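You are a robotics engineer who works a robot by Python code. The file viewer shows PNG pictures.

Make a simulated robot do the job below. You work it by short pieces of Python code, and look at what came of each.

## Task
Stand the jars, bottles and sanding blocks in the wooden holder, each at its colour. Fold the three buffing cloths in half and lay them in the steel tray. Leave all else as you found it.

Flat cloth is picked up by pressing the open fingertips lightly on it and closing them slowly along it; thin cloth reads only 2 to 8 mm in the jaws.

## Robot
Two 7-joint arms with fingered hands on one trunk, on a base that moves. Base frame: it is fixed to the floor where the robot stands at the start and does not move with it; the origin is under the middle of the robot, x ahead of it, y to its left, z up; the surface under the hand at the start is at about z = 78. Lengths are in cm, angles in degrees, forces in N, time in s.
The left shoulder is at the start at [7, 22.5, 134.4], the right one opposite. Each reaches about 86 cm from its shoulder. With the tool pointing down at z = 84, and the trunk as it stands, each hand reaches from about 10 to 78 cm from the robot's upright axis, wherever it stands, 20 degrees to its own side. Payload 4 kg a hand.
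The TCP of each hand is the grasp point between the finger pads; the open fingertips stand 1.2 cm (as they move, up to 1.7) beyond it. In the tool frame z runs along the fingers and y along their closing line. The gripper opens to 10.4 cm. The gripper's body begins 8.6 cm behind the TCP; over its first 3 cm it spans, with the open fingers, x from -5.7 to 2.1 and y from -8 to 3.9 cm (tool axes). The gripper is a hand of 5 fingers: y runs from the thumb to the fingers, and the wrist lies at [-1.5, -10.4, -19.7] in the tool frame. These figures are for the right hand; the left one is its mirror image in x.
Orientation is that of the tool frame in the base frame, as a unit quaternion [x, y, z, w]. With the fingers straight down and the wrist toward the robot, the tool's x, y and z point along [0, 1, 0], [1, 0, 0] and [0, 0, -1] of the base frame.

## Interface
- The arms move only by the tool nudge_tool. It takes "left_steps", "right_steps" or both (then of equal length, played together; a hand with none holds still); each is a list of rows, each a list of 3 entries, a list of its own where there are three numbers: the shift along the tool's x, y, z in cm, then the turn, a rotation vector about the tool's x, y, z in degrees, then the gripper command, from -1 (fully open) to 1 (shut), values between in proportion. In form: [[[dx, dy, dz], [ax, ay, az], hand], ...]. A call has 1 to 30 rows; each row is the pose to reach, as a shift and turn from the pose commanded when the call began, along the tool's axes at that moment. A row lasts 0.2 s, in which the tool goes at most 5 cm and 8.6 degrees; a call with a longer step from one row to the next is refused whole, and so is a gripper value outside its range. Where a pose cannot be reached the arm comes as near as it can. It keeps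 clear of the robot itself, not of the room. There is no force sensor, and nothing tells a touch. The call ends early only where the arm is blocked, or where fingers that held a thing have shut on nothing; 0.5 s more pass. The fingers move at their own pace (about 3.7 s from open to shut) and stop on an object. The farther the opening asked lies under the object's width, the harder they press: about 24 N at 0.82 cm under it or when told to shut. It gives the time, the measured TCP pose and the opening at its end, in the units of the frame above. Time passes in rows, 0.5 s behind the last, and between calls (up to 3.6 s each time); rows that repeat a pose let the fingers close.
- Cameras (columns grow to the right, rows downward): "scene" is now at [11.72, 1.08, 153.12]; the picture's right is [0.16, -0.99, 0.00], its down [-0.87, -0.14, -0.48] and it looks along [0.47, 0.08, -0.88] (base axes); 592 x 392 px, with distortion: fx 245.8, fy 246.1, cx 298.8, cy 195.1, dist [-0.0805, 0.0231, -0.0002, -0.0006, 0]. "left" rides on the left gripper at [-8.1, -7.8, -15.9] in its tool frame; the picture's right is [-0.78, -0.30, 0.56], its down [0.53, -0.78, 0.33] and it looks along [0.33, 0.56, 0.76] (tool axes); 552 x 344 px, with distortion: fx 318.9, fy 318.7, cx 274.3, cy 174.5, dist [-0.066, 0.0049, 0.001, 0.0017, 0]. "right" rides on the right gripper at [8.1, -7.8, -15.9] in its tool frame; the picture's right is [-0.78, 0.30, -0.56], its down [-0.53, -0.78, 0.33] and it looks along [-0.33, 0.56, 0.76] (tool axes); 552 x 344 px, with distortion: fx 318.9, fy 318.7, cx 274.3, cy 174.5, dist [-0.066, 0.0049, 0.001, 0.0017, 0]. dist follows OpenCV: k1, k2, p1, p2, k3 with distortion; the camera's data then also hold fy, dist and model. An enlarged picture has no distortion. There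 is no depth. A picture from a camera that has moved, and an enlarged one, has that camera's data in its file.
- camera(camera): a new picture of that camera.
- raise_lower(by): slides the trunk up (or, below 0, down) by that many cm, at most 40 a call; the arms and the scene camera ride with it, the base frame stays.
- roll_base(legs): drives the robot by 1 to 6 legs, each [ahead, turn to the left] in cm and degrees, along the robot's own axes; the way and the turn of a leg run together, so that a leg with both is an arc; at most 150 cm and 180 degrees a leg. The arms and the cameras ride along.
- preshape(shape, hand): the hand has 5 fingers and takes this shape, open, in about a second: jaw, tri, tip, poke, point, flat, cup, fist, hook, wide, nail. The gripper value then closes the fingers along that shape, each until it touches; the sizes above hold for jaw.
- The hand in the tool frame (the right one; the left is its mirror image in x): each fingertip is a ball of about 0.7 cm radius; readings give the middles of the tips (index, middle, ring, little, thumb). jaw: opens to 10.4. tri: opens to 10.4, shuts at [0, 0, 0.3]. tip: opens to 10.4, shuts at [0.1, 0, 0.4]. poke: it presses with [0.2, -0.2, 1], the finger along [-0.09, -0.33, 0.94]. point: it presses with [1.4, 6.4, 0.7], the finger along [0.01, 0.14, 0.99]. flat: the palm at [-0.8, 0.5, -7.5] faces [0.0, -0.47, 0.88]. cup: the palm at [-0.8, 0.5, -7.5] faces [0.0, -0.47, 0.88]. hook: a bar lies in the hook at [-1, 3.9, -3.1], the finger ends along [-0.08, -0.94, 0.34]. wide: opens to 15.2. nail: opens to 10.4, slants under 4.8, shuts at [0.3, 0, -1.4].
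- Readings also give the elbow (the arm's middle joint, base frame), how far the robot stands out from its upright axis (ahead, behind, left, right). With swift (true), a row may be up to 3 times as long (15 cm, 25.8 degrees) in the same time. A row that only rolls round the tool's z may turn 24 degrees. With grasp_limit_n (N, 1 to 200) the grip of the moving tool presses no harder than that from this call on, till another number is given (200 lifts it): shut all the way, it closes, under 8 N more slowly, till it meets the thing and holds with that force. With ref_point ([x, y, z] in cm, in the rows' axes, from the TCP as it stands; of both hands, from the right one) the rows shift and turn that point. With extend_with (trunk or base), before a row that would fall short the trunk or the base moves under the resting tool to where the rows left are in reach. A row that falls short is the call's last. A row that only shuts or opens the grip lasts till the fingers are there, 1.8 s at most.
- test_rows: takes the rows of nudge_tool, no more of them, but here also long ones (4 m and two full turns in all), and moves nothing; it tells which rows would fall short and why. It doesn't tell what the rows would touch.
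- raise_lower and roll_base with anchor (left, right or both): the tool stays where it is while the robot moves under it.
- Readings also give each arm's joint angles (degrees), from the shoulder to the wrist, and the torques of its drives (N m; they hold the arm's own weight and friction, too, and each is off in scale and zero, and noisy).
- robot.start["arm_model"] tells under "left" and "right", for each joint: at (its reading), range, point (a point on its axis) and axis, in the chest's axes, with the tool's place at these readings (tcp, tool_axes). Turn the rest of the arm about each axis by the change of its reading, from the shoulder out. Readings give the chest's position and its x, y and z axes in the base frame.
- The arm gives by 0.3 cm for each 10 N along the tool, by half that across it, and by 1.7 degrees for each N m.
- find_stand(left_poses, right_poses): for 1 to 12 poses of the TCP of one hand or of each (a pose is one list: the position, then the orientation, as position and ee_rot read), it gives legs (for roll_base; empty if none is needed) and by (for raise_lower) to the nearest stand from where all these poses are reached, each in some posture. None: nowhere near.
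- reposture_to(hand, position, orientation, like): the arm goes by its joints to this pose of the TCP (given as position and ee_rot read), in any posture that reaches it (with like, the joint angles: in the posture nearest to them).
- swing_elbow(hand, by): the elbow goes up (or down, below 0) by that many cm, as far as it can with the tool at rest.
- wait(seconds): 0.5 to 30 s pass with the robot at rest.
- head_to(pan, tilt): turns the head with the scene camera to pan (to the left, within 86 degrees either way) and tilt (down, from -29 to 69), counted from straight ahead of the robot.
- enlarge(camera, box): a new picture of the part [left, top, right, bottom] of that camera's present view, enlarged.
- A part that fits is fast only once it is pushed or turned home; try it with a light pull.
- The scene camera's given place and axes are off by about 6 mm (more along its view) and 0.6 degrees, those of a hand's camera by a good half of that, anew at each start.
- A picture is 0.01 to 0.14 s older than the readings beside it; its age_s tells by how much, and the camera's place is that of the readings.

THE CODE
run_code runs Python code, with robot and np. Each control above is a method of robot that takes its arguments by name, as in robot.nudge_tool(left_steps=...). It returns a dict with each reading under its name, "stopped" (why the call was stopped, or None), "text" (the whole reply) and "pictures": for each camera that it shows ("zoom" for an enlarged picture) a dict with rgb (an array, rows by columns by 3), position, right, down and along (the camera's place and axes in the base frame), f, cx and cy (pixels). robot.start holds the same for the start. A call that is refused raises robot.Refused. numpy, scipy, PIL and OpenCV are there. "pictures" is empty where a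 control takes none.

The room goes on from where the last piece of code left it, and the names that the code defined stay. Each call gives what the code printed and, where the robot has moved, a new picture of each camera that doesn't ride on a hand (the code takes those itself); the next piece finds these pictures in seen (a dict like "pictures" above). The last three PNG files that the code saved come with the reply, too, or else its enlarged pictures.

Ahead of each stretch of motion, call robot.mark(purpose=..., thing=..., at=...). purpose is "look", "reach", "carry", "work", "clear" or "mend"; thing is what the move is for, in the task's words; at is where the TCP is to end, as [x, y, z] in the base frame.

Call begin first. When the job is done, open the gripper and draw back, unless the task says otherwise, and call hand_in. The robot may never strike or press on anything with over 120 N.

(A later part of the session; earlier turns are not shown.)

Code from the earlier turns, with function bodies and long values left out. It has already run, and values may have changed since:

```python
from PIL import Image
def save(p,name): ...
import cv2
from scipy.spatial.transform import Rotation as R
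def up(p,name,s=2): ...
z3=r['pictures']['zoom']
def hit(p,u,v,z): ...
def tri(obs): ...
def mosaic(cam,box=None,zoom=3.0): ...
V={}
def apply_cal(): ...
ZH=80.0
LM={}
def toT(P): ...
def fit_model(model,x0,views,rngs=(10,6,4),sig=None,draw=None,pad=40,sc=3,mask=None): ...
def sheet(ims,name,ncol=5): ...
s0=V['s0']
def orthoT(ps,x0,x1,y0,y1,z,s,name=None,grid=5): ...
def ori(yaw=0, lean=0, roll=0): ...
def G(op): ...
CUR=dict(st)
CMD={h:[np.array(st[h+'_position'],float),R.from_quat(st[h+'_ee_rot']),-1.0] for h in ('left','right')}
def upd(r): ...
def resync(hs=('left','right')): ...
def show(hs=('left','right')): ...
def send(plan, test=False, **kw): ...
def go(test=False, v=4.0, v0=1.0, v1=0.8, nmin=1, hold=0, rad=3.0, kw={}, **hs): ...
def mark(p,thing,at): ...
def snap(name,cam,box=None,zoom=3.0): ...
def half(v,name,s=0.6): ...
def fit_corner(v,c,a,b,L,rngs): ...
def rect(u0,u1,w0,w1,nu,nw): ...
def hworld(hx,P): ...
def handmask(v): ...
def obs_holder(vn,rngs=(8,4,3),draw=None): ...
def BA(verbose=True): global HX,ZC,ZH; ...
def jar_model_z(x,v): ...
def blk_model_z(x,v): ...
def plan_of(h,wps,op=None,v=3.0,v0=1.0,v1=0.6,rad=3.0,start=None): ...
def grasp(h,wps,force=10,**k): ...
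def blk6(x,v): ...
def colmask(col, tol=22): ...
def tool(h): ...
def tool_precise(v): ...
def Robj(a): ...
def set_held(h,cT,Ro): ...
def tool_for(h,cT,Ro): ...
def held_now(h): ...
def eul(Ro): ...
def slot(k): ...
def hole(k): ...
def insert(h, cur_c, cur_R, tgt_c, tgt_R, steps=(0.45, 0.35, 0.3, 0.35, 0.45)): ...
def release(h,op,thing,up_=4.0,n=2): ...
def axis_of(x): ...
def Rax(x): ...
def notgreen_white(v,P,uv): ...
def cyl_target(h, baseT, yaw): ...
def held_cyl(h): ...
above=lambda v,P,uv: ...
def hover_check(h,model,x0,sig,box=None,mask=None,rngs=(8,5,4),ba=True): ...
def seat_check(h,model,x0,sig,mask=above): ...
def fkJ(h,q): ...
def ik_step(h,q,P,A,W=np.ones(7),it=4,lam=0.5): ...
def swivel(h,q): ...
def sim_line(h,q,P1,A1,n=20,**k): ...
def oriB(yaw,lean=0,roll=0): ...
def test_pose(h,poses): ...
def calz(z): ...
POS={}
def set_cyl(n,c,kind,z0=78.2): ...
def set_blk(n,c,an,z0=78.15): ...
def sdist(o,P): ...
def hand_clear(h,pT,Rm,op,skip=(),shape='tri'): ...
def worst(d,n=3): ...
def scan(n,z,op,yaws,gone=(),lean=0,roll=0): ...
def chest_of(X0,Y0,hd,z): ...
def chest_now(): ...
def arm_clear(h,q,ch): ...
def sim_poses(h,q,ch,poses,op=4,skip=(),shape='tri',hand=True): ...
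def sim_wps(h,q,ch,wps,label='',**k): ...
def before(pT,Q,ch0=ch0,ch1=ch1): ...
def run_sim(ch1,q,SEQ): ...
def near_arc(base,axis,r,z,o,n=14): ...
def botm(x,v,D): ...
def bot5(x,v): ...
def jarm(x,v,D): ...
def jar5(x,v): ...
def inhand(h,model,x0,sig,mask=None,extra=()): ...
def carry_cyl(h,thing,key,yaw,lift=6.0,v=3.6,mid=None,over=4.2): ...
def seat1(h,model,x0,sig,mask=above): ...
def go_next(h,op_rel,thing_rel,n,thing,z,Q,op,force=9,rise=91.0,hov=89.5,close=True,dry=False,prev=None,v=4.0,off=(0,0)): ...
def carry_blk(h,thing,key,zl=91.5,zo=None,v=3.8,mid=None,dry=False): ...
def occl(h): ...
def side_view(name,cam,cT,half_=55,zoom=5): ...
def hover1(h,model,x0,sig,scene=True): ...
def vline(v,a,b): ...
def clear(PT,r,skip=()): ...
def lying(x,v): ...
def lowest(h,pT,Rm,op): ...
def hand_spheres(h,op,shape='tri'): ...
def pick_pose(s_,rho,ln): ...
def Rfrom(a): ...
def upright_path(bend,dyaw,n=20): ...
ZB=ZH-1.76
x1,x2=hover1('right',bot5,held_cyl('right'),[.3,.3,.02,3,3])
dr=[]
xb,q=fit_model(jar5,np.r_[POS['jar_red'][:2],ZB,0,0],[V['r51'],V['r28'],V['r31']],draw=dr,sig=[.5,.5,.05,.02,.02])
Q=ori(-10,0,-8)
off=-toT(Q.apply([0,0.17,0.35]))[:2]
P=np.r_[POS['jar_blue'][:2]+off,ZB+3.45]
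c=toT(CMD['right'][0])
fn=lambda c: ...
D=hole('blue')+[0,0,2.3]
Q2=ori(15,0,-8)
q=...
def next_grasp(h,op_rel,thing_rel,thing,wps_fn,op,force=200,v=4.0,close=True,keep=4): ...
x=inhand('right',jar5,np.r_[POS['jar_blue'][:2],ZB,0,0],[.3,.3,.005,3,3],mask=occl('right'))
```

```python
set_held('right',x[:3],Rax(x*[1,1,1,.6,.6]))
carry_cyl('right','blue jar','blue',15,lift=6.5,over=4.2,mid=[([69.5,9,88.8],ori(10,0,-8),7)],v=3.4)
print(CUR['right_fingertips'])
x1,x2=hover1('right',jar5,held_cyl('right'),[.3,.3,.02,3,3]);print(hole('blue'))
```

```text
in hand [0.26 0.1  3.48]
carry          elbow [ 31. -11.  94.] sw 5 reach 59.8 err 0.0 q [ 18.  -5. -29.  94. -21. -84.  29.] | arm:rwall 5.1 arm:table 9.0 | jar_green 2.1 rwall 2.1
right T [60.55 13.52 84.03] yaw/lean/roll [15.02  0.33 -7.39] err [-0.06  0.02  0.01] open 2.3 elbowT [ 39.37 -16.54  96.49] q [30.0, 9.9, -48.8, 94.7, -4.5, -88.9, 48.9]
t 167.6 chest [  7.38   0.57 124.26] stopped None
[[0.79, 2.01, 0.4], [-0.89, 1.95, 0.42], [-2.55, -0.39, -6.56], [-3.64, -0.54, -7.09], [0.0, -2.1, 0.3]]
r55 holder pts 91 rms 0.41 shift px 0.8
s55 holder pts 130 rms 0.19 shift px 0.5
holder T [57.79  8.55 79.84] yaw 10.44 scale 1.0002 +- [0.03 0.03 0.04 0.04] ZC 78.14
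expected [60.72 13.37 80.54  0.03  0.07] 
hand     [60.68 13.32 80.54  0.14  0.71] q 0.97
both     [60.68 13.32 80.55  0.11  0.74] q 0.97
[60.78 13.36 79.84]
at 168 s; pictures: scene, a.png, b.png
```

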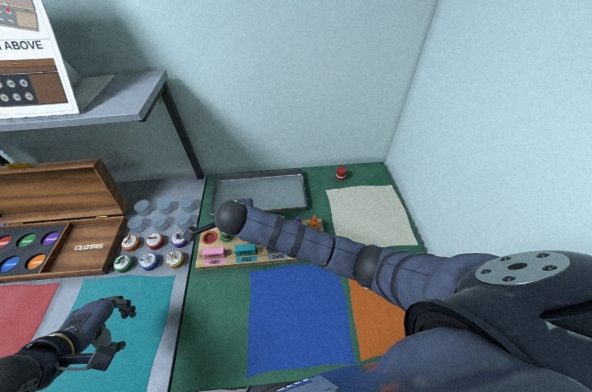

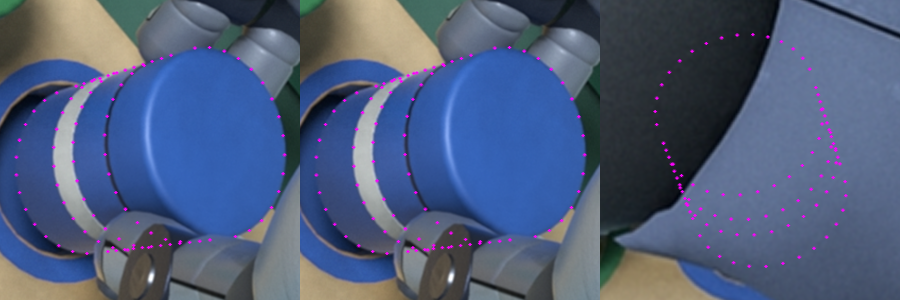

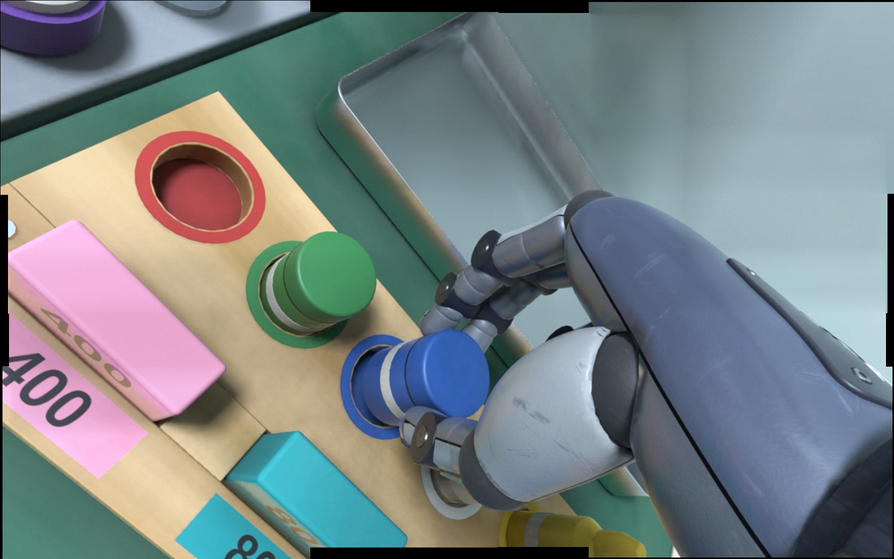

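```python
r=insert('right',x1[:3],Rax(x1*[1,1,1,.5,.5]),hole('blue')+[0,0,-1.17],R.identity())
seat1('right',jar5,np.r_[hole('blue')+[0,0,-1.17],0,0],[.3,.3,.3,2,2]);set_cyl('jar_blue',hole('blue'),'jar',ZH-1.25)
print(swivel('right',np.array(CUR['right_joint angles'])))
for yw_ in (0,-20,-35):
    Q=ori(yw_);P=np.r_[POS['jar_red'][:2]-toT(Q.apply([0,0.17,0]))[:2],ZB+3.45];c=toT(CMD['right'][0])
    fn=lambda c:[(np.r_[c[:2],88.5],None,2.2),([70,5,90],ori(5,0,-4),8),(P+[0,0,6.5],Q,2.5),(P,Q)]
    q=sim_wps('right',np.array(CUR['right_joint angles']),chest_now(),fn(c),'get red',op=4.2,skip=('jar_blue','jar_red'))
    D=hole('red')+[0,0,2.3];Q2=ori(25)
    q=sim_wps('right',q,chest_now(),[(P+[0,0,6.5],None),([69,18,89],ori(15),8),(D+[0,0,6.0],Q2),(D,Q2)],'put red',op=2.6,skip=('jar_red',))
```

```text
right T [60.75 13.58 82.13] yaw/lean/roll [14.97  0.6  -6.94] err [ 0.03  0.06 -0.02] open 2.3 elbowT [ 38.82 -16.75  96.2 ] q [28.8, 9.9, -49.1, 92.2, -5.3, -85.4, 49.8]
t 169.3 chest [  7.38   0.58 124.26] stopped None
seat expected [60.78 13.36 78.67  0.    0.  ] 
measured [60.91 13.35 78.67  0.12  0.34] q 0.82
31.777904878116324
get red        elbow [ 43. -31. 102.] sw 45 reach 56.3 err 0.0 q [ 32.  36. -19.  65.  27. -56.  22.] | arm:rwall 4.3 arm:table 11.5 | blk_teal 0.5 holder 1.0
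put red        elbow [ 40. -10.  98.] sw 28 reach 56.3 err 0.0 q [ 35.  -1. -49.  76.   0. -73.  45.] | arm:rwall 4.4 arm:bot_orange 13.1 | holder 1.1 blk_pink 1.3
get red        elbow [ 43. -28. 102.] sw 40 reach 56.2 err 0.0 q [ 33.  31. -18.  65.  10. -65.  46.] | arm:rwall 7.0 arm:table 11.5 | blk_teal 0.5 holder 1.0
put red        elbow [ 40. -10.  98.] sw 28 reach 56.2 err 0.0 q [ 35.  -1. -49.  76.   0. -73.  45.] | arm:rwall 7.1 arm:bot_orange 13.0 | holder 1.1 blk_pink 1.3
get red        elbow [ 44. -26. 102.] sw 36 reach 57.1 err 0.0 q [ 36.  28. -18.  61.   1. -72.  60.] | arm:rwall 9.5 arm:table 11.5 | blk_teal 0.5 holder 1.0
put red        elbow [ 40. -10.  98.] sw 28 reach 57.1 err 0.0 q [ 35.  -1. -49.  76.   0. -73.  45.] | arm:rwall 9.6 arm:bot_orange 13.0 | holder 1.1 blk_pink 1.3
at 169 s; pictures: scene, a.png
```

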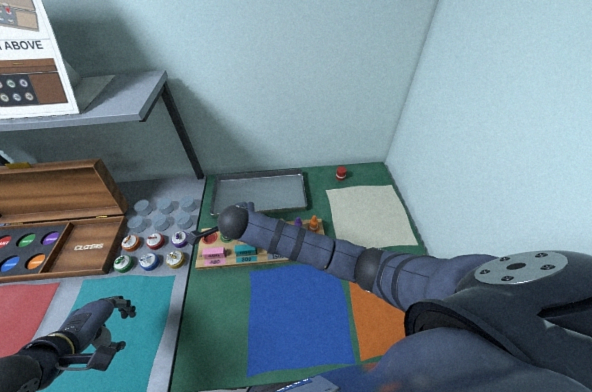

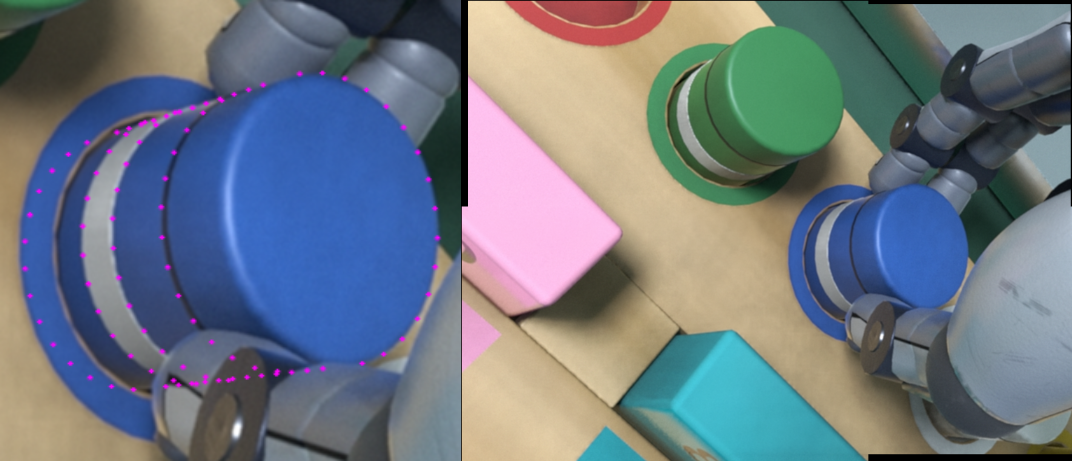

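```python
Q=ori(-15);P=np.r_[POS['jar_red'][:2]-toT(Q.apply([0,0.15,0]))[:2],ZB+3.4]
fn=lambda c:[(np.r_[c[:2],88.5],None,2.2),([70,5,90],ori(5,0,-4),8),(P+[0,0,6.5],Q,2.5),(P,Q)]
next_grasp('right',4.0,'blue jar','red jar',fn,5.0)
x=inhand('right',jar5,np.r_[POS['jar_red'][:2],ZB,0,0],[.3,.3,.005,3,3],mask=occl('right'))
```

```text
right T [ 83.07 -20.87  81.49] yaw/lean/roll [-14.97  -0.     0.  ] err [-0.    0.01  0.02] open 2.43 elbowT [ 42.97 -29.09 101.6 ] q [32.6, 32.7, -18.1, 65.2, 14.0, -62.5, 40.2]
t 177.2 chest [  7.39   0.56 124.22] stopped None
[[1.01, 1.92, 0.41], [-0.91, 1.98, 0.4], [-2.55, -0.75, -6.17], [-3.56, -0.78, -6.69], [-0.03, -2.16, 0.29]]
r56 holder not seen
before [ 83.22 -20.92  78.07   0.     0.  ] 
now    [ 83.18 -20.98  78.07   0.37  -0.01] q 0.89
at 177 s; pictures: scene, a.png, b.png
```

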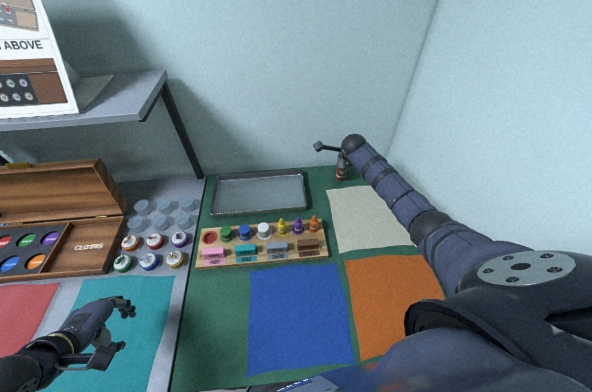

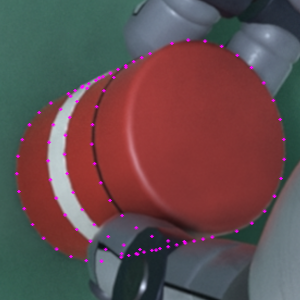

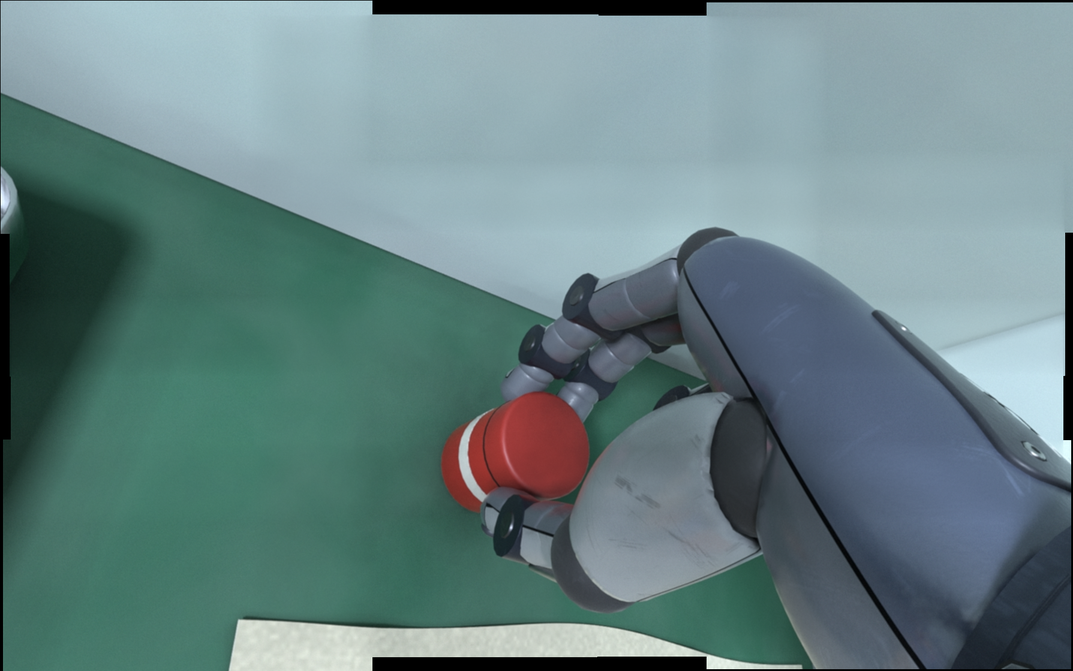

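```python
set_held('right',x[:3],Rax(x*[1,1,1,.6,.6]))
carry_cyl('right','red jar','red',20,lift=6.3,over=4.0,mid=[([69.5,18,88.5],ori(12),7)],v=3.5)
print(CUR['right_fingertips'])
x1,x2=hover1('right',jar5,held_cyl('right'),[.3,.3,.02,3,3],scene=False);print(hole('red'))
```

```text
in hand [-0.07  0.13  3.42]
carry          elbow [40. -9. 98.] sw 27 reach 56.1 err 0.0 q [ 36.  -3. -49.  78.  -3. -78.  49.] | arm:rwall 6.4 arm:bot_orange 12.8 | blk_pink 2.2 holder 2.9
right T [60.62 24.67 83.92] yaw/lean/roll [19.9   0.41 -0.03] err [ 0.01  0.09 -0.03] open 2.43 elbowT [40.8  -9.28 99.1 ] q [38.1, -0.9, -52.7, 77.3, 0.3, -78.1, 52.3]
t 182.4 chest [  7.38   0.59 124.28] stopped None
[[0.83, 2.03, 0.41], [-1.03, 1.93, 0.38], [-2.59, -0.48, -6.59], [-3.75, -0.56, -7.17], [-0.03, -2.16, 0.29]]
r57 holder pts 38 rms 0.20 shift px 1.6
holder T [57.79  8.55 79.84] yaw 10.43 scale 1.0002 +- [0.03 0.03 0.04 0.04] ZC 78.14
expected [60.79 24.65 80.51 -0.21  0.01] 
hand     [60.76 24.56 80.48  0.35  0.44] q 0.96
[60.77 24.56 79.84]
at 182 s; pictures: scene, a.png, b.png
```

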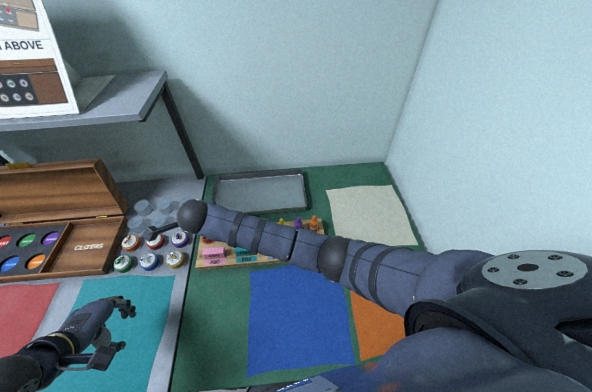

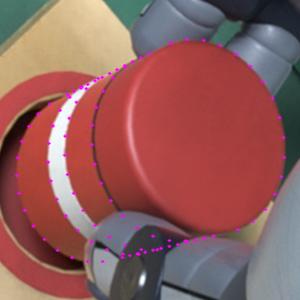

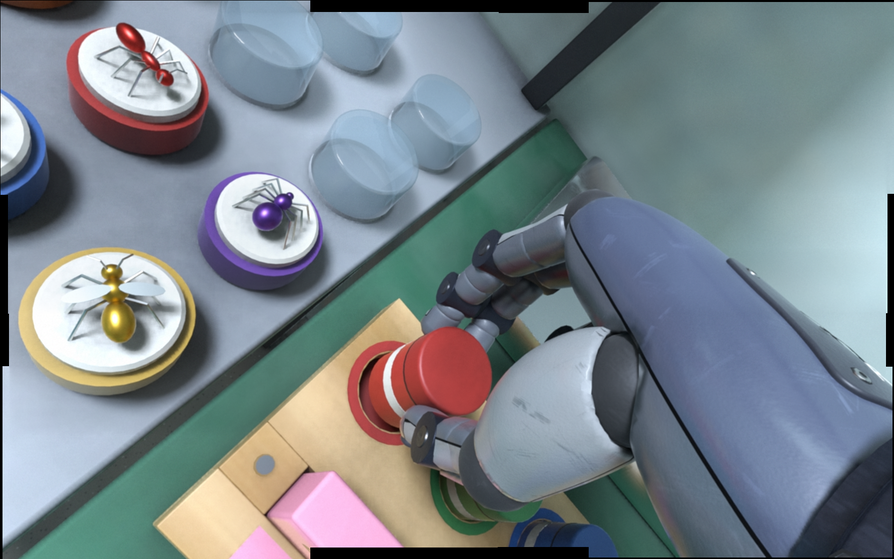

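```python
r=insert('right',x1[:3],R.identity(),hole('red')+[0,0,-1.17],R.identity())
seat1('right',jar5,np.r_[hole('red')+[0,0,-1.17],0,0],[.3,.3,.3,2,2]);set_cyl('jar_red',hole('red'),'jar',ZH-1.25)
orthoT([V['s1'],s0],20,82,-44,16,78.15,17,'b.png',grid=2);
for k in LM:
    if k[1:3]=='c_': print(k,toT(LM[k]))
```

```text
right T [60.6  24.63 82.14] yaw/lean/roll [19.9   0.36  0.07] err [-0.02  0.05  0.  ] open 2.4 elbowT [40.37 -9.41 98.7 ] q [37.1, -1.0, -53.1, 75.1, -0.6, -75.4, 52.8]
t 183.9 chest [  7.38   0.59 124.28] stopped None
seat expected [60.77 24.56 78.67  0.    0.  ] 
measured [60.8  24.51 78.68 -0.69 -0.07] q 0.84
wc_fl [ 77.54 -14.19  78.14]
wc_fr [ 77.58 -39.14  78.14]
wc_nl [ 52.29 -13.96  78.15]
oc_fl [ 50.17 -14.83  78.14]
oc_nl [ 24.75 -13.58  78.14]
oc_nr [ 23.96 -38.61  78.14]
bc_fl [49.5  12.49 78.13]
bc_fr [ 49.51 -12.54  78.14]
bc_nl [24.29 12.64 78.14]
bc_nr [ 24.33 -12.29  78.14]
oc_fr [ 49.14 -39.61  78.14]
wc_nr [ 52.32 -38.95  78.14]
at 184 s; pictures: scene, a.png, b.png
```

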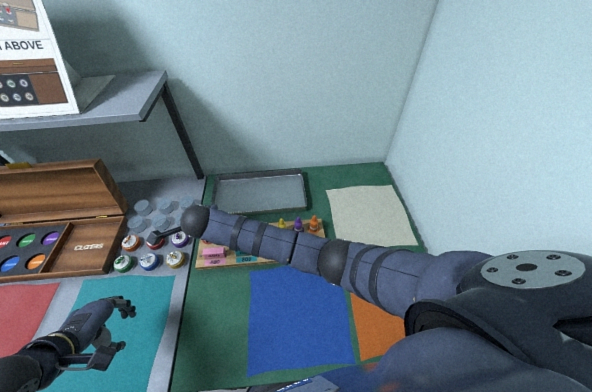

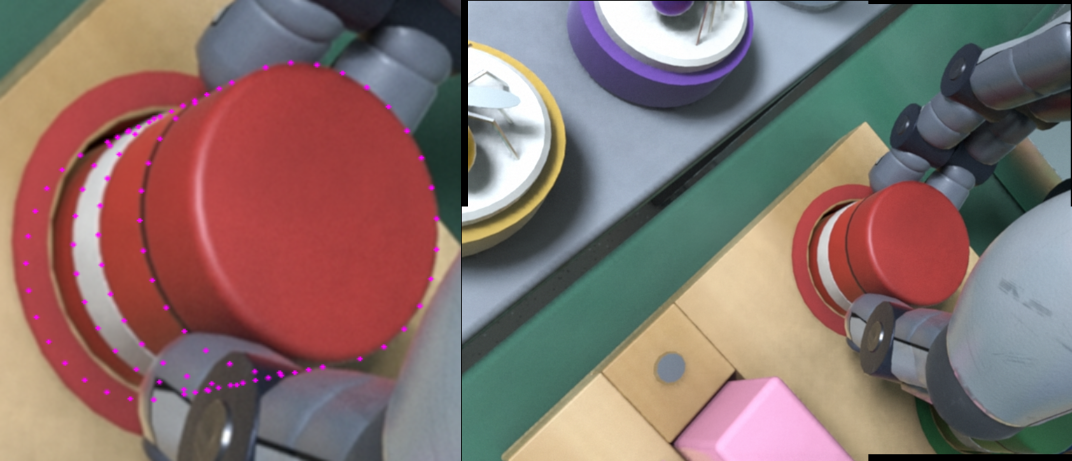

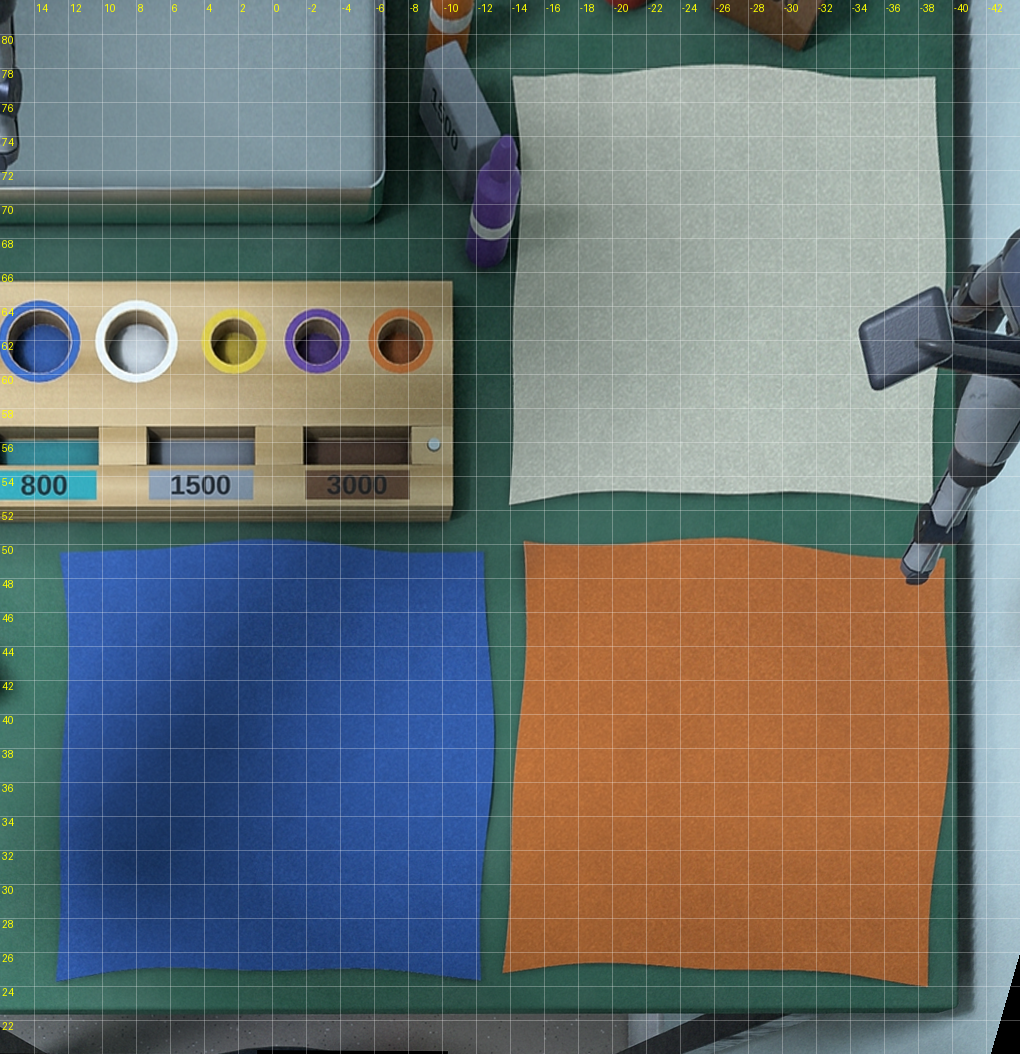

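```python
sv=mosaic('scene',[90,40,230,170],4);V['s60']=sv;apply_cal();save(sv,'a.png');z3c=calz(z3);up(z3,'b.png')
def elb_q(h,q,ch):
    _,_,pts,_=fkJ(h,q);return toT(ch[1].apply(pts[3])+ch[0])
def set_swivel(h,q,target):
    P,A,_,_=fkJ(h,q);q=q.copy()
    for _ in range(200):
        s=swivel(h,q)
        if abs(s-target)<0.5: break
        n=np.linalg.svd(fkJ(h,q)[3])[2][-1];d=swivel(h,q+n*0.5)-s;q=ik_step(h,q+n*np.clip((target-s)/d*0.5,-3,3),P,A,it=2)
    return q
RL=6
def rig(X,Yc,z,sep=21,lean=0,rl=(RL,RL),yaw=0):
    d=np.array([-np.sin(np.radians(yaw)),np.cos(np.radians(yaw)),0])*sep/2
    return {'left':(np.array([X,Yc,z])+d,ori(yaw,lean,-rl[0])),'right':(np.array([X,Yc,z])-d,ori(yaw,lean,rl[1]))}
for hd,zs in ((0,128),(-6,128)):
    print('heading',hd,'shoulder',zs);ch2=chest_of(7.38,0.57,hd,zs);c=toT(CMD['right'][0]);Q0={}
    for h in ('right','left'):
        q=np.array(CUR[h+'_joint angles']);hov=rig(39,0,92)[h];pre=before(hov[0],hov[1],chest_now(),ch2)
        q=sim_wps(h,q,chest_now(),([(c+[0,0,7],None)] if h=='right' else [])+[pre],h+' pre',skip=('jar_red',));print('    after turn elbow',elb_q(h,q,ch2).round(),pre[0].round(1))
        if h=='right': q=set_swivel(h,q,12);print('    swung',elb_q(h,q,ch2).round(),q.round())
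        q=sim_wps(h,q,ch2,[rig(37.3,0,79)[h]],'pinch')
        q=sim_wps(h,q,ch2,[rig(41,0,92,lean=5)[h],rig(50,5,99,lean=10)[h]],'lift')
        q=sim_wps(h,q,ch2,[rig(66,9.5,98,lean=15)[h],rig(84,9.5,91,lean=18)[h]],'over')
        q=sim_wps(h,q,ch2,[rig(75.5,9.5,81,lean=18)[h]],'lay',op=0.5)
```

```text
heading 0 shoulder 128
right pre      elbow [ 30. -35.  97.] sw 36 reach 53.2 err 0.6 q [  2.  37. -51. 144.  -5. -92.  62.] | arm:rwall 1.1 arm:table 10.2 | blk_pink 0.7 holder 1.1
    after turn elbow [ 17. -41. 101.] [40.9  0.6 88.3]
    swung [  8. -32.  97.] [-15.  21. -33. 144. -11. -88.  39.]
pinch          elbow [  3. -34.  99.] sw 9 reach 33.0 err 0.0 q [-24.  24. -34. 125. -18. -61.  48.] | arm:rwall 2.2 arm:table 12.6 | holder 9.6 blk_brown 11.8
lift           elbow [ 20. -25.  95.] sw 10 reach 33.0 err 0.0 q [  6.   7. -36. 135. -14. -95.  34.] | arm:rwall 2.2 arm:table 10.7 | holder 9.6 blk_brown 11.4
over           elbow [ 40. -17. 107.] sw 17 reach 60.5 err 0.0 q [ 48.  -7. -28.  46. -10. -41.  40.] | arm:table 10.8 arm:rwall 11.7 | bwall 5.0 tray 9.3
lay            elbow [ 32. -18. 100.] sw 13 reach 60.5 err 0.0 q [ 30.  -5. -30.  58. -22. -38.  48.] | arm:bot_purple 4.7 arm:bot_orange 5.0 | tray 2.0 bot_purple 2.8
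left pre       elbow [-3. 29. 93.] sw 6 reach 27.8 err 0.3 q [-16.  16. -33. 144. -13. -89.  36.] | arm:table 8.3 arm:holder 34.3 | holder 15.7 blk_pink 16.9
    after turn elbow [ 7. 31. 97.] [33.9 20.4 88.3]
pinch          elbow [ 3. 33. 99.] sw 3 reach 33.3 err 0.0 q [-25.  20. -34. 125. -19. -61.  46.] | arm:table 12.1 arm:holder 25.6 | holder 9.6 blk_teal 11.6
lift           elbow [17. 33. 96.] sw 20 reach 33.3 err 0.0 q [  1.  18. -20. 141.   1. -91.  31.] | arm:table 11.5 arm:holder 25.6 | holder 9.5 blk_teal 11.2
over           elbow [ 37.  28. 105.] sw 21 reach 57.8 err 0.0 q [ 41.  10. -18.  58.  12. -42.  16.] | arm:shelf 3.8 arm:table 11.8 | shelf 3.8 bwall 5.0
lay            elbow [29. 29. 99.] sw 20 reach 57.8 err 0.0 q [ 23.  11. -17.  69.   6. -34.  21.] | arm:shelf 4.0 arm:jar_red 8.4 | tray 2.0 shelf 4.0
heading -6 shoulder 128
right pre      elbow [ 31. -32.  96.] sw 33 reach 53.2 err 0.0 q [  7.  32. -54. 142.  -3. -92.  58.] | arm:rwall 4.2 arm:table 10.1 | blk_pink 0.7 holder 1.1
    after turn elbow [ 15. -39. 100.] [40.7  4.1 88.3]
    swung [  8. -32.  97.] [ -9.  19. -38. 142.  -9. -90.  38.]
pinch          elbow [  3. -34.  98.] sw 11 reach 34.2 err 0.0 q [-18.  23. -40. 123. -16. -63.  46.] | arm:rwall 2.8 arm:table 11.8 | holder 9.6 blk_brown 11.8
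lift           elbow [ 19. -25.  96.] sw 11 reach 34.2 err 0.0 q [ 10.   5. -40. 131. -13. -94.  34.] | arm:rwall 2.8 arm:table 10.7 | holder 9.6 blk_brown 11.4
over           elbow [ 40. -16. 111.] sw 19 reach 62.8 err 0.0 q [ 55. -15. -32.  30. -11. -34.  43.] | arm:table 11.1 arm:rwall 11.8 | bwall 5.0 tray 9.3
lay            elbow [ 32. -18. 102.] sw 14 reach 62.8 err 0.0 q [ 34. -10. -35.  48. -22. -34.  50.] | arm:bot_purple 4.7 arm:bot_orange 5.0 | tray 2.0 bot_purple 2.8
left pre       elbow [-6. 29. 94.] sw 6 reach 27.8 err 2.3 q [-22.  18. -28. 144. -15. -87.  38.] | arm:table 9.5 arm:holder 34.5 | holder 16.8 blk_pink 18.5
    after turn elbow [ 7. 32. 98.] [31.7 23.1 88.3]
pinch          elbow [  3.  34. 100.] sw 2 reach 32.3 err 0.0 q [-31.  20. -29. 127. -22. -60.  49.] | arm:table 13.3 arm:holder 25.6 | holder 9.6 blk_teal 11.6
lift           elbow [17. 34. 97.] sw 23 reach 32.3 err 1.8 q [ -5.  22. -13. 144.   2. -90.  33.] | arm:table 12.3 arm:holder 25.6 | holder 9.5 blk_teal 11.2
over           elbow [ 38.  29. 103.] sw 23 reach 55.7 err 0.0 q [ 36.  16. -14.  67.  12. -44.  18.] | arm:shelf 3.8 arm:table 12.4 | shelf 3.8 bwall 5.0
lay            elbow [29. 30. 98.] sw 23 reach 55.7 err 0.0 q [ 18.  16. -12.  75.   6. -36.  23.] | arm:shelf 4.0 arm:jar_red 8.4 | tray 2.0 shelf 4.0
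at 184 s; pictures: a.png, b.png
```

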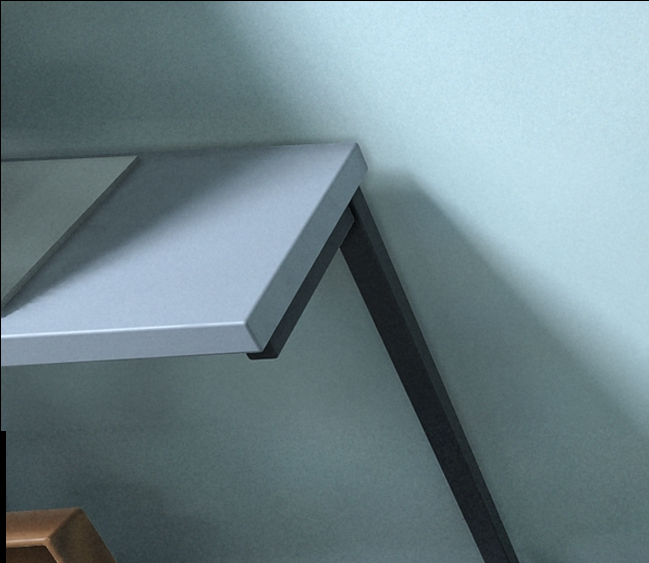

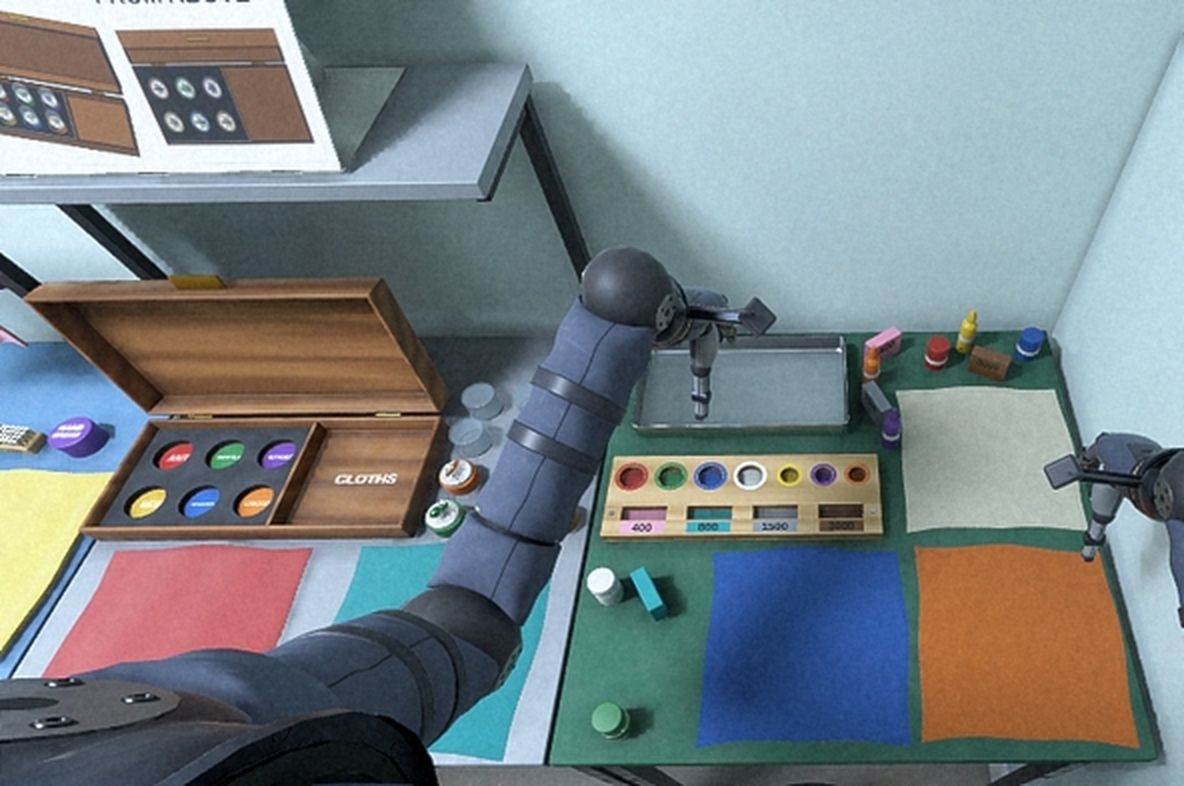

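```python
for nm,a,b in [('front top',(246,322),(478/2,178/2)),('front bottom',(262,351),(490/2,197/2)),('back top',(356,143),(527/2,66/2))]:
    X,e=tri([(sv,*a),(z3c,*b)]);print(nm,toT(X),e)
v=V['l8'];s=1/0.7
print('left leg foot',[toT(hit(v,u*s,w*s,0)).round(1) for u,w in [(979,664),(992,683),(966,697)]])
print('leg at table underside',[toT(hit(v,u*s,w*s,z)).round(1) for u,w,z in [(825,640,50),(780,675,50)]])
def cycle_sim(B,F,zs,pinch,label,q0=None,lay=2):
    chB=chest_of(*B,zs);chF=chest_of(*F,zs);print('==',label);out={}
    for h in ('right','left'):
        q=q0[h];X,Yc=pinch['X'],pinch['Yc'];k=dict(sep=pinch['sep'],rl=pinch['rl'])
        q=sim_wps(h,q,chB,[rig(X+2,Yc,88,**k)[h],rig(X,Yc,79,**k)[h]],h+' pinch')
        e=rig(60,9.5,99)[h];e=before(e[0],e[1],chB,chF)
        q=sim_wps(h,q,chB,[rig(X+2,Yc,91,**k)[h],e],'lift');print('     ',e[0].round(1),'elbow after roll',elb_q(h,q,chF).round())
        q=sim_wps(h,q,chF,[rig(68,9.5,98)[h],rig(71,9.5,89.5)[h],rig(80.5,9.5,80.5)[h]],'lay',op=0.5)
        e=before(*rig(44,0,92)[h],chF,chB)
        q=sim_wps(h,q,chF,[rig(80,9.5,90)[h],rig(64,9.5,92)[h]],'back',op=2);print('     elbow after roll',elb_q(h,q,chB).round());out[h]=q
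    return out
B=(-2.6,4.2,-22);F=(10,2,5)
q0={'left':np.array(CUR['left_joint angles']),'right':sim_wps('right',np.array(CUR['right_joint angles']),chest_now(),[(toT(CMD['right'][0])+[0,0,10],None)],'up',skip=('jar_red',))}
q1=cycle_sim(B,F,124.3,dict(X=37.3,Yc=0,sep=21,rl=(6,6)),'blue',q0)
q2=cycle_sim(B,F,124.3,dict(X=37.3,Yc=-26.2,sep=20,rl=(24,-8)),'orange',q1)
```

```text
front top [ 69.74  30.46 117.54] [0.1, 0.1]
front bottom [ 65.26  27.78 118.52] [0.13, 0.13]
back top [ 85.53  28.13 119.77] [0.08, 0.08]
left leg foot [array([27.2, 25.8,  0. ]), array([24.8, 26.2,  0. ]), array([25.4, 29.7,  0. ])]
leg at table underside [array([28.8, 27.5, 50. ]), array([29.1, 31.6, 50. ])]
up             elbow [ 43.  -8. 101.] sw 32 reach 53.2 err 0.0 q [ 43.  -1. -50.  85.   4. -90.  49.] | arm:blk_grey 13.6 arm:blk_teal 13.7 | blk_pink 0.7 holder 1.1
== blue
right pinch    elbow [  2. -32.  94.] sw 33 reach 49.8 err 0.0 q [ 18.  19. -56. 108.   7. -68.  41.] | arm:rwall 4.2 arm:table 9.8 | bot_orange 7.8 blk_brown 8.3
lift           elbow [ 10. -34.  99.] sw 33 reach 41.0 err 0.0 q [  34.   16.  -39.  122.   13. -108.   52.] | arm:rwall 2.5 arm:table 9.8 | holder 9.6 blk_brown 11.7
      [ 40.6 -21.2  99. ] elbow after roll [ 39. -26.  99.]
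lay            elbow [ 43. -20. 102.] sw 34 reach 58.7 err 0.0 q [ 45.   6. -40.  55.  13. -56.  39.] | arm:bot_orange 8.8 arm:bot_purple 9.5 | tray 2.7 bot_purple 7.7
back           elbow [ 37. -27.  98.] sw 34 reach 58.7 err 0.0 q [ 31.  18. -40. 110.  10. -92.  51.] | arm:bot_orange 8.8 arm:rwall 9.4 | tray 2.6 bot_purple 4.5
     elbow after roll [  8. -34.  98.]
left pinch     elbow [ 5. 36. 95.] sw 18 reach 30.8 err 0.0 q [-25.  19. -16. 130. -14. -71.  51.] | arm:table 9.4 arm:holder 25.6 | holder 9.3 blk_teal 9.5
lift           elbow [30. 23. 96.] sw 20 reach 35.1 err 0.0 q [  26.   13.  -18.  121.   17. -103.   24.] | arm:table 8.1 arm:holder 20.6 | holder 9.6 blk_teal 11.5
      [50.1 -2.5 99. ] elbow after roll [30. 33. 96.]
lay            elbow [ 39.  28. 102.] sw 18 reach 60.2 err 0.0 q [ 45.   2. -22.  47.  16. -52.  11.] | arm:shelf 5.3 arm:table 11.5 | tray 2.7 shelf 5.3
back           elbow [29. 33. 95.] sw 20 reach 60.2 err 0.0 q [ 23.  13. -20. 108.  15. -88.  22.] | arm:shelf 1.8 arm:table 10.6 | shelf 1.8 tray 2.6
     elbow after roll [28. 23. 95.]
== orange
right pinch    elbow [ -3. -42. 100.] sw 57 reach 43.4 err 0.0 q [ 18.  41. -40. 102.  24. -57.  19.] | arm:rwall -6.9 arm:table 13.0 | rwall 2.0 holder 17.3
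lift           elbow [ 11. -35. 100.] sw 36 reach 43.4 err 0.0 q [  36.   18.  -41.  122.   15. -107.   55.] | arm:rwall -7.6 arm:table 14.8 | rwall 2.0 holder 22.5
      [ 40.6 -21.2  99. ] elbow after roll [ 40. -27. 100.]
lay            elbow [ 44. -21. 102.] sw 37 reach 58.7 err 0.0 q [ 45.   7. -42.  55.  15. -56.  41.] | arm:bot_orange 8.8 arm:rwall 9.3 | tray 2.7 bot_purple 7.7
back           elbow [ 38. -28.  98.] sw 37 reach 58.7 err 0.0 q [ 32.  19. -43. 110.  12. -92.  53.] | arm:rwall 8.5 arm:bot_orange 8.8 | tray 2.6 bot_purple 4.5
     elbow after roll [  9. -35.  98.]
left pinch     elbow [10. 19. 91.] sw -8 reach 43.0 err 0.0 q [ -4.  -5. -37. 103. -27. -65.  68.] | arm:table 6.8 arm:blk_teal 20.7 | bot_purple 5.7 bot_orange 5.9
lift           elbow [28. 21. 95.] sw 14 reach 43.0 err 0.0 q [  25.    9.  -15.  121.   13. -105.   20.] | arm:table 6.8 arm:holder 21.2 | holder 10.0 blk_brown 12.7
      [50.1 -2.5 99. ] elbow after roll [30. 31. 95.]
lay            elbow [ 39.  27. 102.] sw 13 reach 60.2 err 0.0 q [ 44.   1. -17.  47.  13. -53.   9.] | arm:shelf 5.3 arm:table 10.8 | tray 2.7 shelf 5.3
back           elbow [28. 31. 95.] sw 15 reach 60.2 err 0.0 q [ 22.   9. -16. 108.  12. -89.  18.] | arm:shelf 1.8 arm:table 10.0 | shelf 1.8 tray 2.6
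     elbow after roll [27. 22. 95.]
at 184 s; pictures: none, as the robot has not moved
```

```python
release('right',4.0,'red jar')
c=toT(CMD['right'][0]);mark('clear','red jar',c+[0,0,10])
go(right=[(c+[0,0,6],None),(c+[-1.5,-2,10.5],None)],v=3,v0=0.8,v1=1.2);show(['right'])
mark('reach','blue cloth',[37.3,-10.5,79])
r=robot.roll_base(legs=[[0,-41.4],[-10.7,0]]);upd(r);resync();print(r['stopped'],r['robot x, y, heading'])
r=robot.head_to(pan=15,tilt=55);upd(r);show()
snap('s61','scene',[130,100,470,340],4.5);obs_holder('s61');half(V['s61'],'a.png',0.8)
```

```text
right T [59.13 22.59 92.61] yaw/lean/roll [19.9   0.36  0.07] err [ 0.01  0.01 -0.03] open 4.16 elbowT [ 42.38 -10.08 100.1 ] q [40.7, 1.2, -49.7, 92.2, 3.5, -93.2, 49.4]
t 187.3 chest [  7.38   0.56 124.33] stopped None
None [-3.65, 4.05, -12.0]
left T [42.03 14.6  87.93] yaw/lean/roll [-37.16   0.16   0.04] err [-0.07  0.03  0.03] open 4.48 elbowT [ 15.84  46.1  101.1 ] q [-17.8, 44.1, -2.4, 135.7, 31.0, -69.3, 18.1]
right T [ 50.6  -13.07  92.63] yaw/lean/roll [-21.55   0.4    0.12] err [-0.06  0.04  0.05] open 4.16 elbowT [ 16.41 -26.48 100.1 ] q [40.6, 1.1, -49.7, 92.3, 3.5, -93.3, 49.4]
t 192.5 chest [ -2.72   4.69 124.33] stopped None
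s61 holder pts 192 rms 0.23 shift px 0.1
at 192 s; pictures: scene, a.png
```

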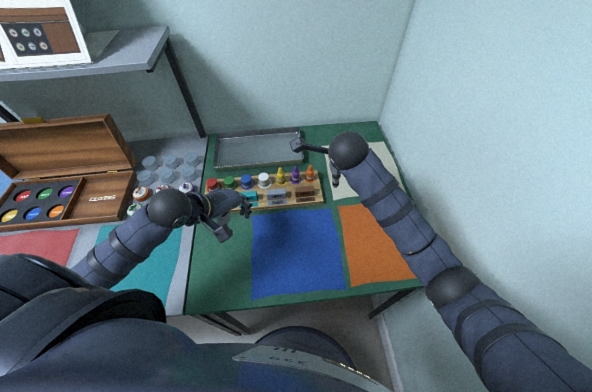

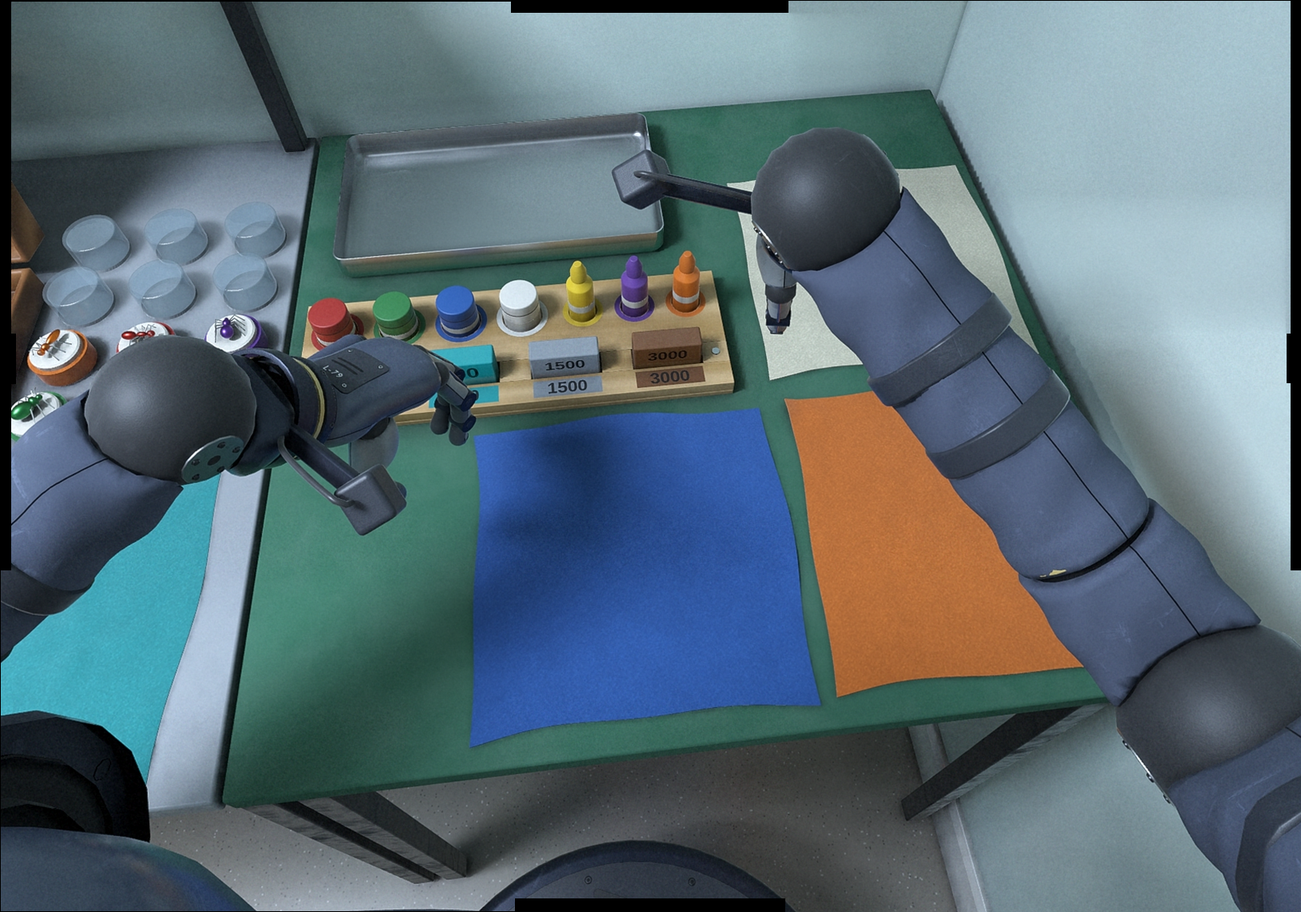

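```python
def go2(wl,test=False,op=None,sim=False,**k):
    kw={h:[w[h]+((w['rad'],) if 'rad' in w else ()) for w in wl] for h in ('left','right')}
    if sim:
        for h in ('right','left'): sim_wps(h,np.array(CUR[h+'_joint angles']),chest_now(),kw[h],h,op=op or CUR[h+'_opening'])
    if op is not None: kw.update(left_op=op,right_op=op)
    return go(test=test,**kw,**k)
for sep,rl in ((21,(0,0)),(21,(4,4)),(20,(6,6)),(20,(9,9))):
    print(sep,rl,end=' ');go2([rig(38,0,88,sep=sep,rl=rl),rig(37.2,0,79,sep=sep,rl=rl)],test=True)
go2([rig(38,0,87,sep=20.5,rl=(7,7)),rig(37.2,0,81,sep=20.5,rl=(7,7))],test=True,sim=True,op=4);
```

```text
21 (0, 0) 13 rows: ['every row is in reach']
21 (4, 4) 13 rows: ['every row is in reach']
20 (6, 6) 13 rows: ['every row is in reach']
20 (9, 9) 14 rows: ['every row is in reach']
right          elbow [  2. -32.  95.] sw 34 reach 47.2 err 0.0 q [ 19.  20. -55. 110.  10. -71.  41.] | arm:rwall 4.3 arm:table 10.1 | blk_brown 9.1 bot_orange 9.6
left           elbow [ 5. 36. 95.] sw 16 reach 29.3 err 0.0 q [-24.  18. -16. 133. -13. -74.  49.] | arm:table 9.4 arm:blk_pink 26.5 | holder 9.3 blk_teal 9.6
13 rows: ['every row is in reach']
at 192 s; pictures: scene
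```

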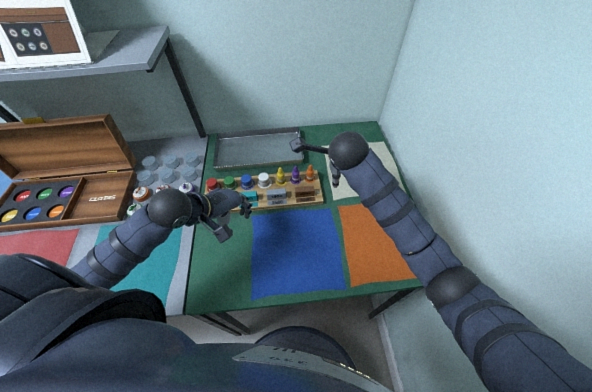

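```python
mark('reach','blue cloth',[37.2,-10.25,79])
K=dict(sep=20.5,rl=(7,7))
go2([rig(38,0,86.5,**K),rig(37.2,0,80.5,**K)],op=4.2,v=3.2,v1=0.7);show()
def look2(n='a.png',sbox=None,zoom=3.0):
    a=robot.camera(camera='left')['pictures']['left']['rgb'];b=robot.camera(camera='right')['pictures']['right']['rgb']
    Image.fromarray(cv2.resize(np.hstack([a,b]).astype(np.uint8),None,fx=1.4,fy=1.4,interpolation=cv2.INTER_CUBIC)).save(n)
def tips2(n='b.png'):
    a=robot.enlarge(camera='left',box=[220,130,420,300])['pictures']['zoom']['rgb'];b=robot.enlarge(camera='right',box=[132,130,332,300])['pictures']['zoom']['rgb'];k=min(a.shape[0],b.shape[0])
    Image.fromarray(cv2.resize(np.hstack([a[:k],b[:k]]).astype(np.uint8),None,fx=1.3,fy=1.3,interpolation=cv2.INTER_CUBIC)).save(n)
look2();print(CUR['left_fingertips'],CUR['right_fingertips'])
```

```text
left T [37.06 10.29 80.5 ] yaw/lean/roll [-0.11  0.08 -7.25] err [-0.14  0.04  0.  ] open 4.16 elbowT [ 4.8  35.72 94.8 ] q [-25.2, 17.0, -15.1, 132.2, -13.4, -72.2, 48.3]
right T [ 37.12 -10.2   80.53] yaw/lean/roll [-0.1   0.14  6.99] err [-0.08  0.05  0.03] open 4.27 elbowT [  1.69 -31.92  94.7 ] q [18.1, 19.9, -54.9, 110.0, 8.8, -69.7, 41.1]
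t 195.5 chest [ -2.74   4.67 124.32] stopped None
[[-0.91, 2.79, 0.4], [0.87, 2.76, 0.47], [2.46, -0.66, -5.5], [3.55, -0.82, -6.16], [0.0, -2.9, 0.27]] [[0.9, 2.88, 0.41], [-0.96, 2.82, 0.4], [-2.46, -0.69, -5.56], [-3.59, -0.78, -6.18], [-0.01, -2.84, 0.32]]
at 195 s; pictures: scene, a.png
```

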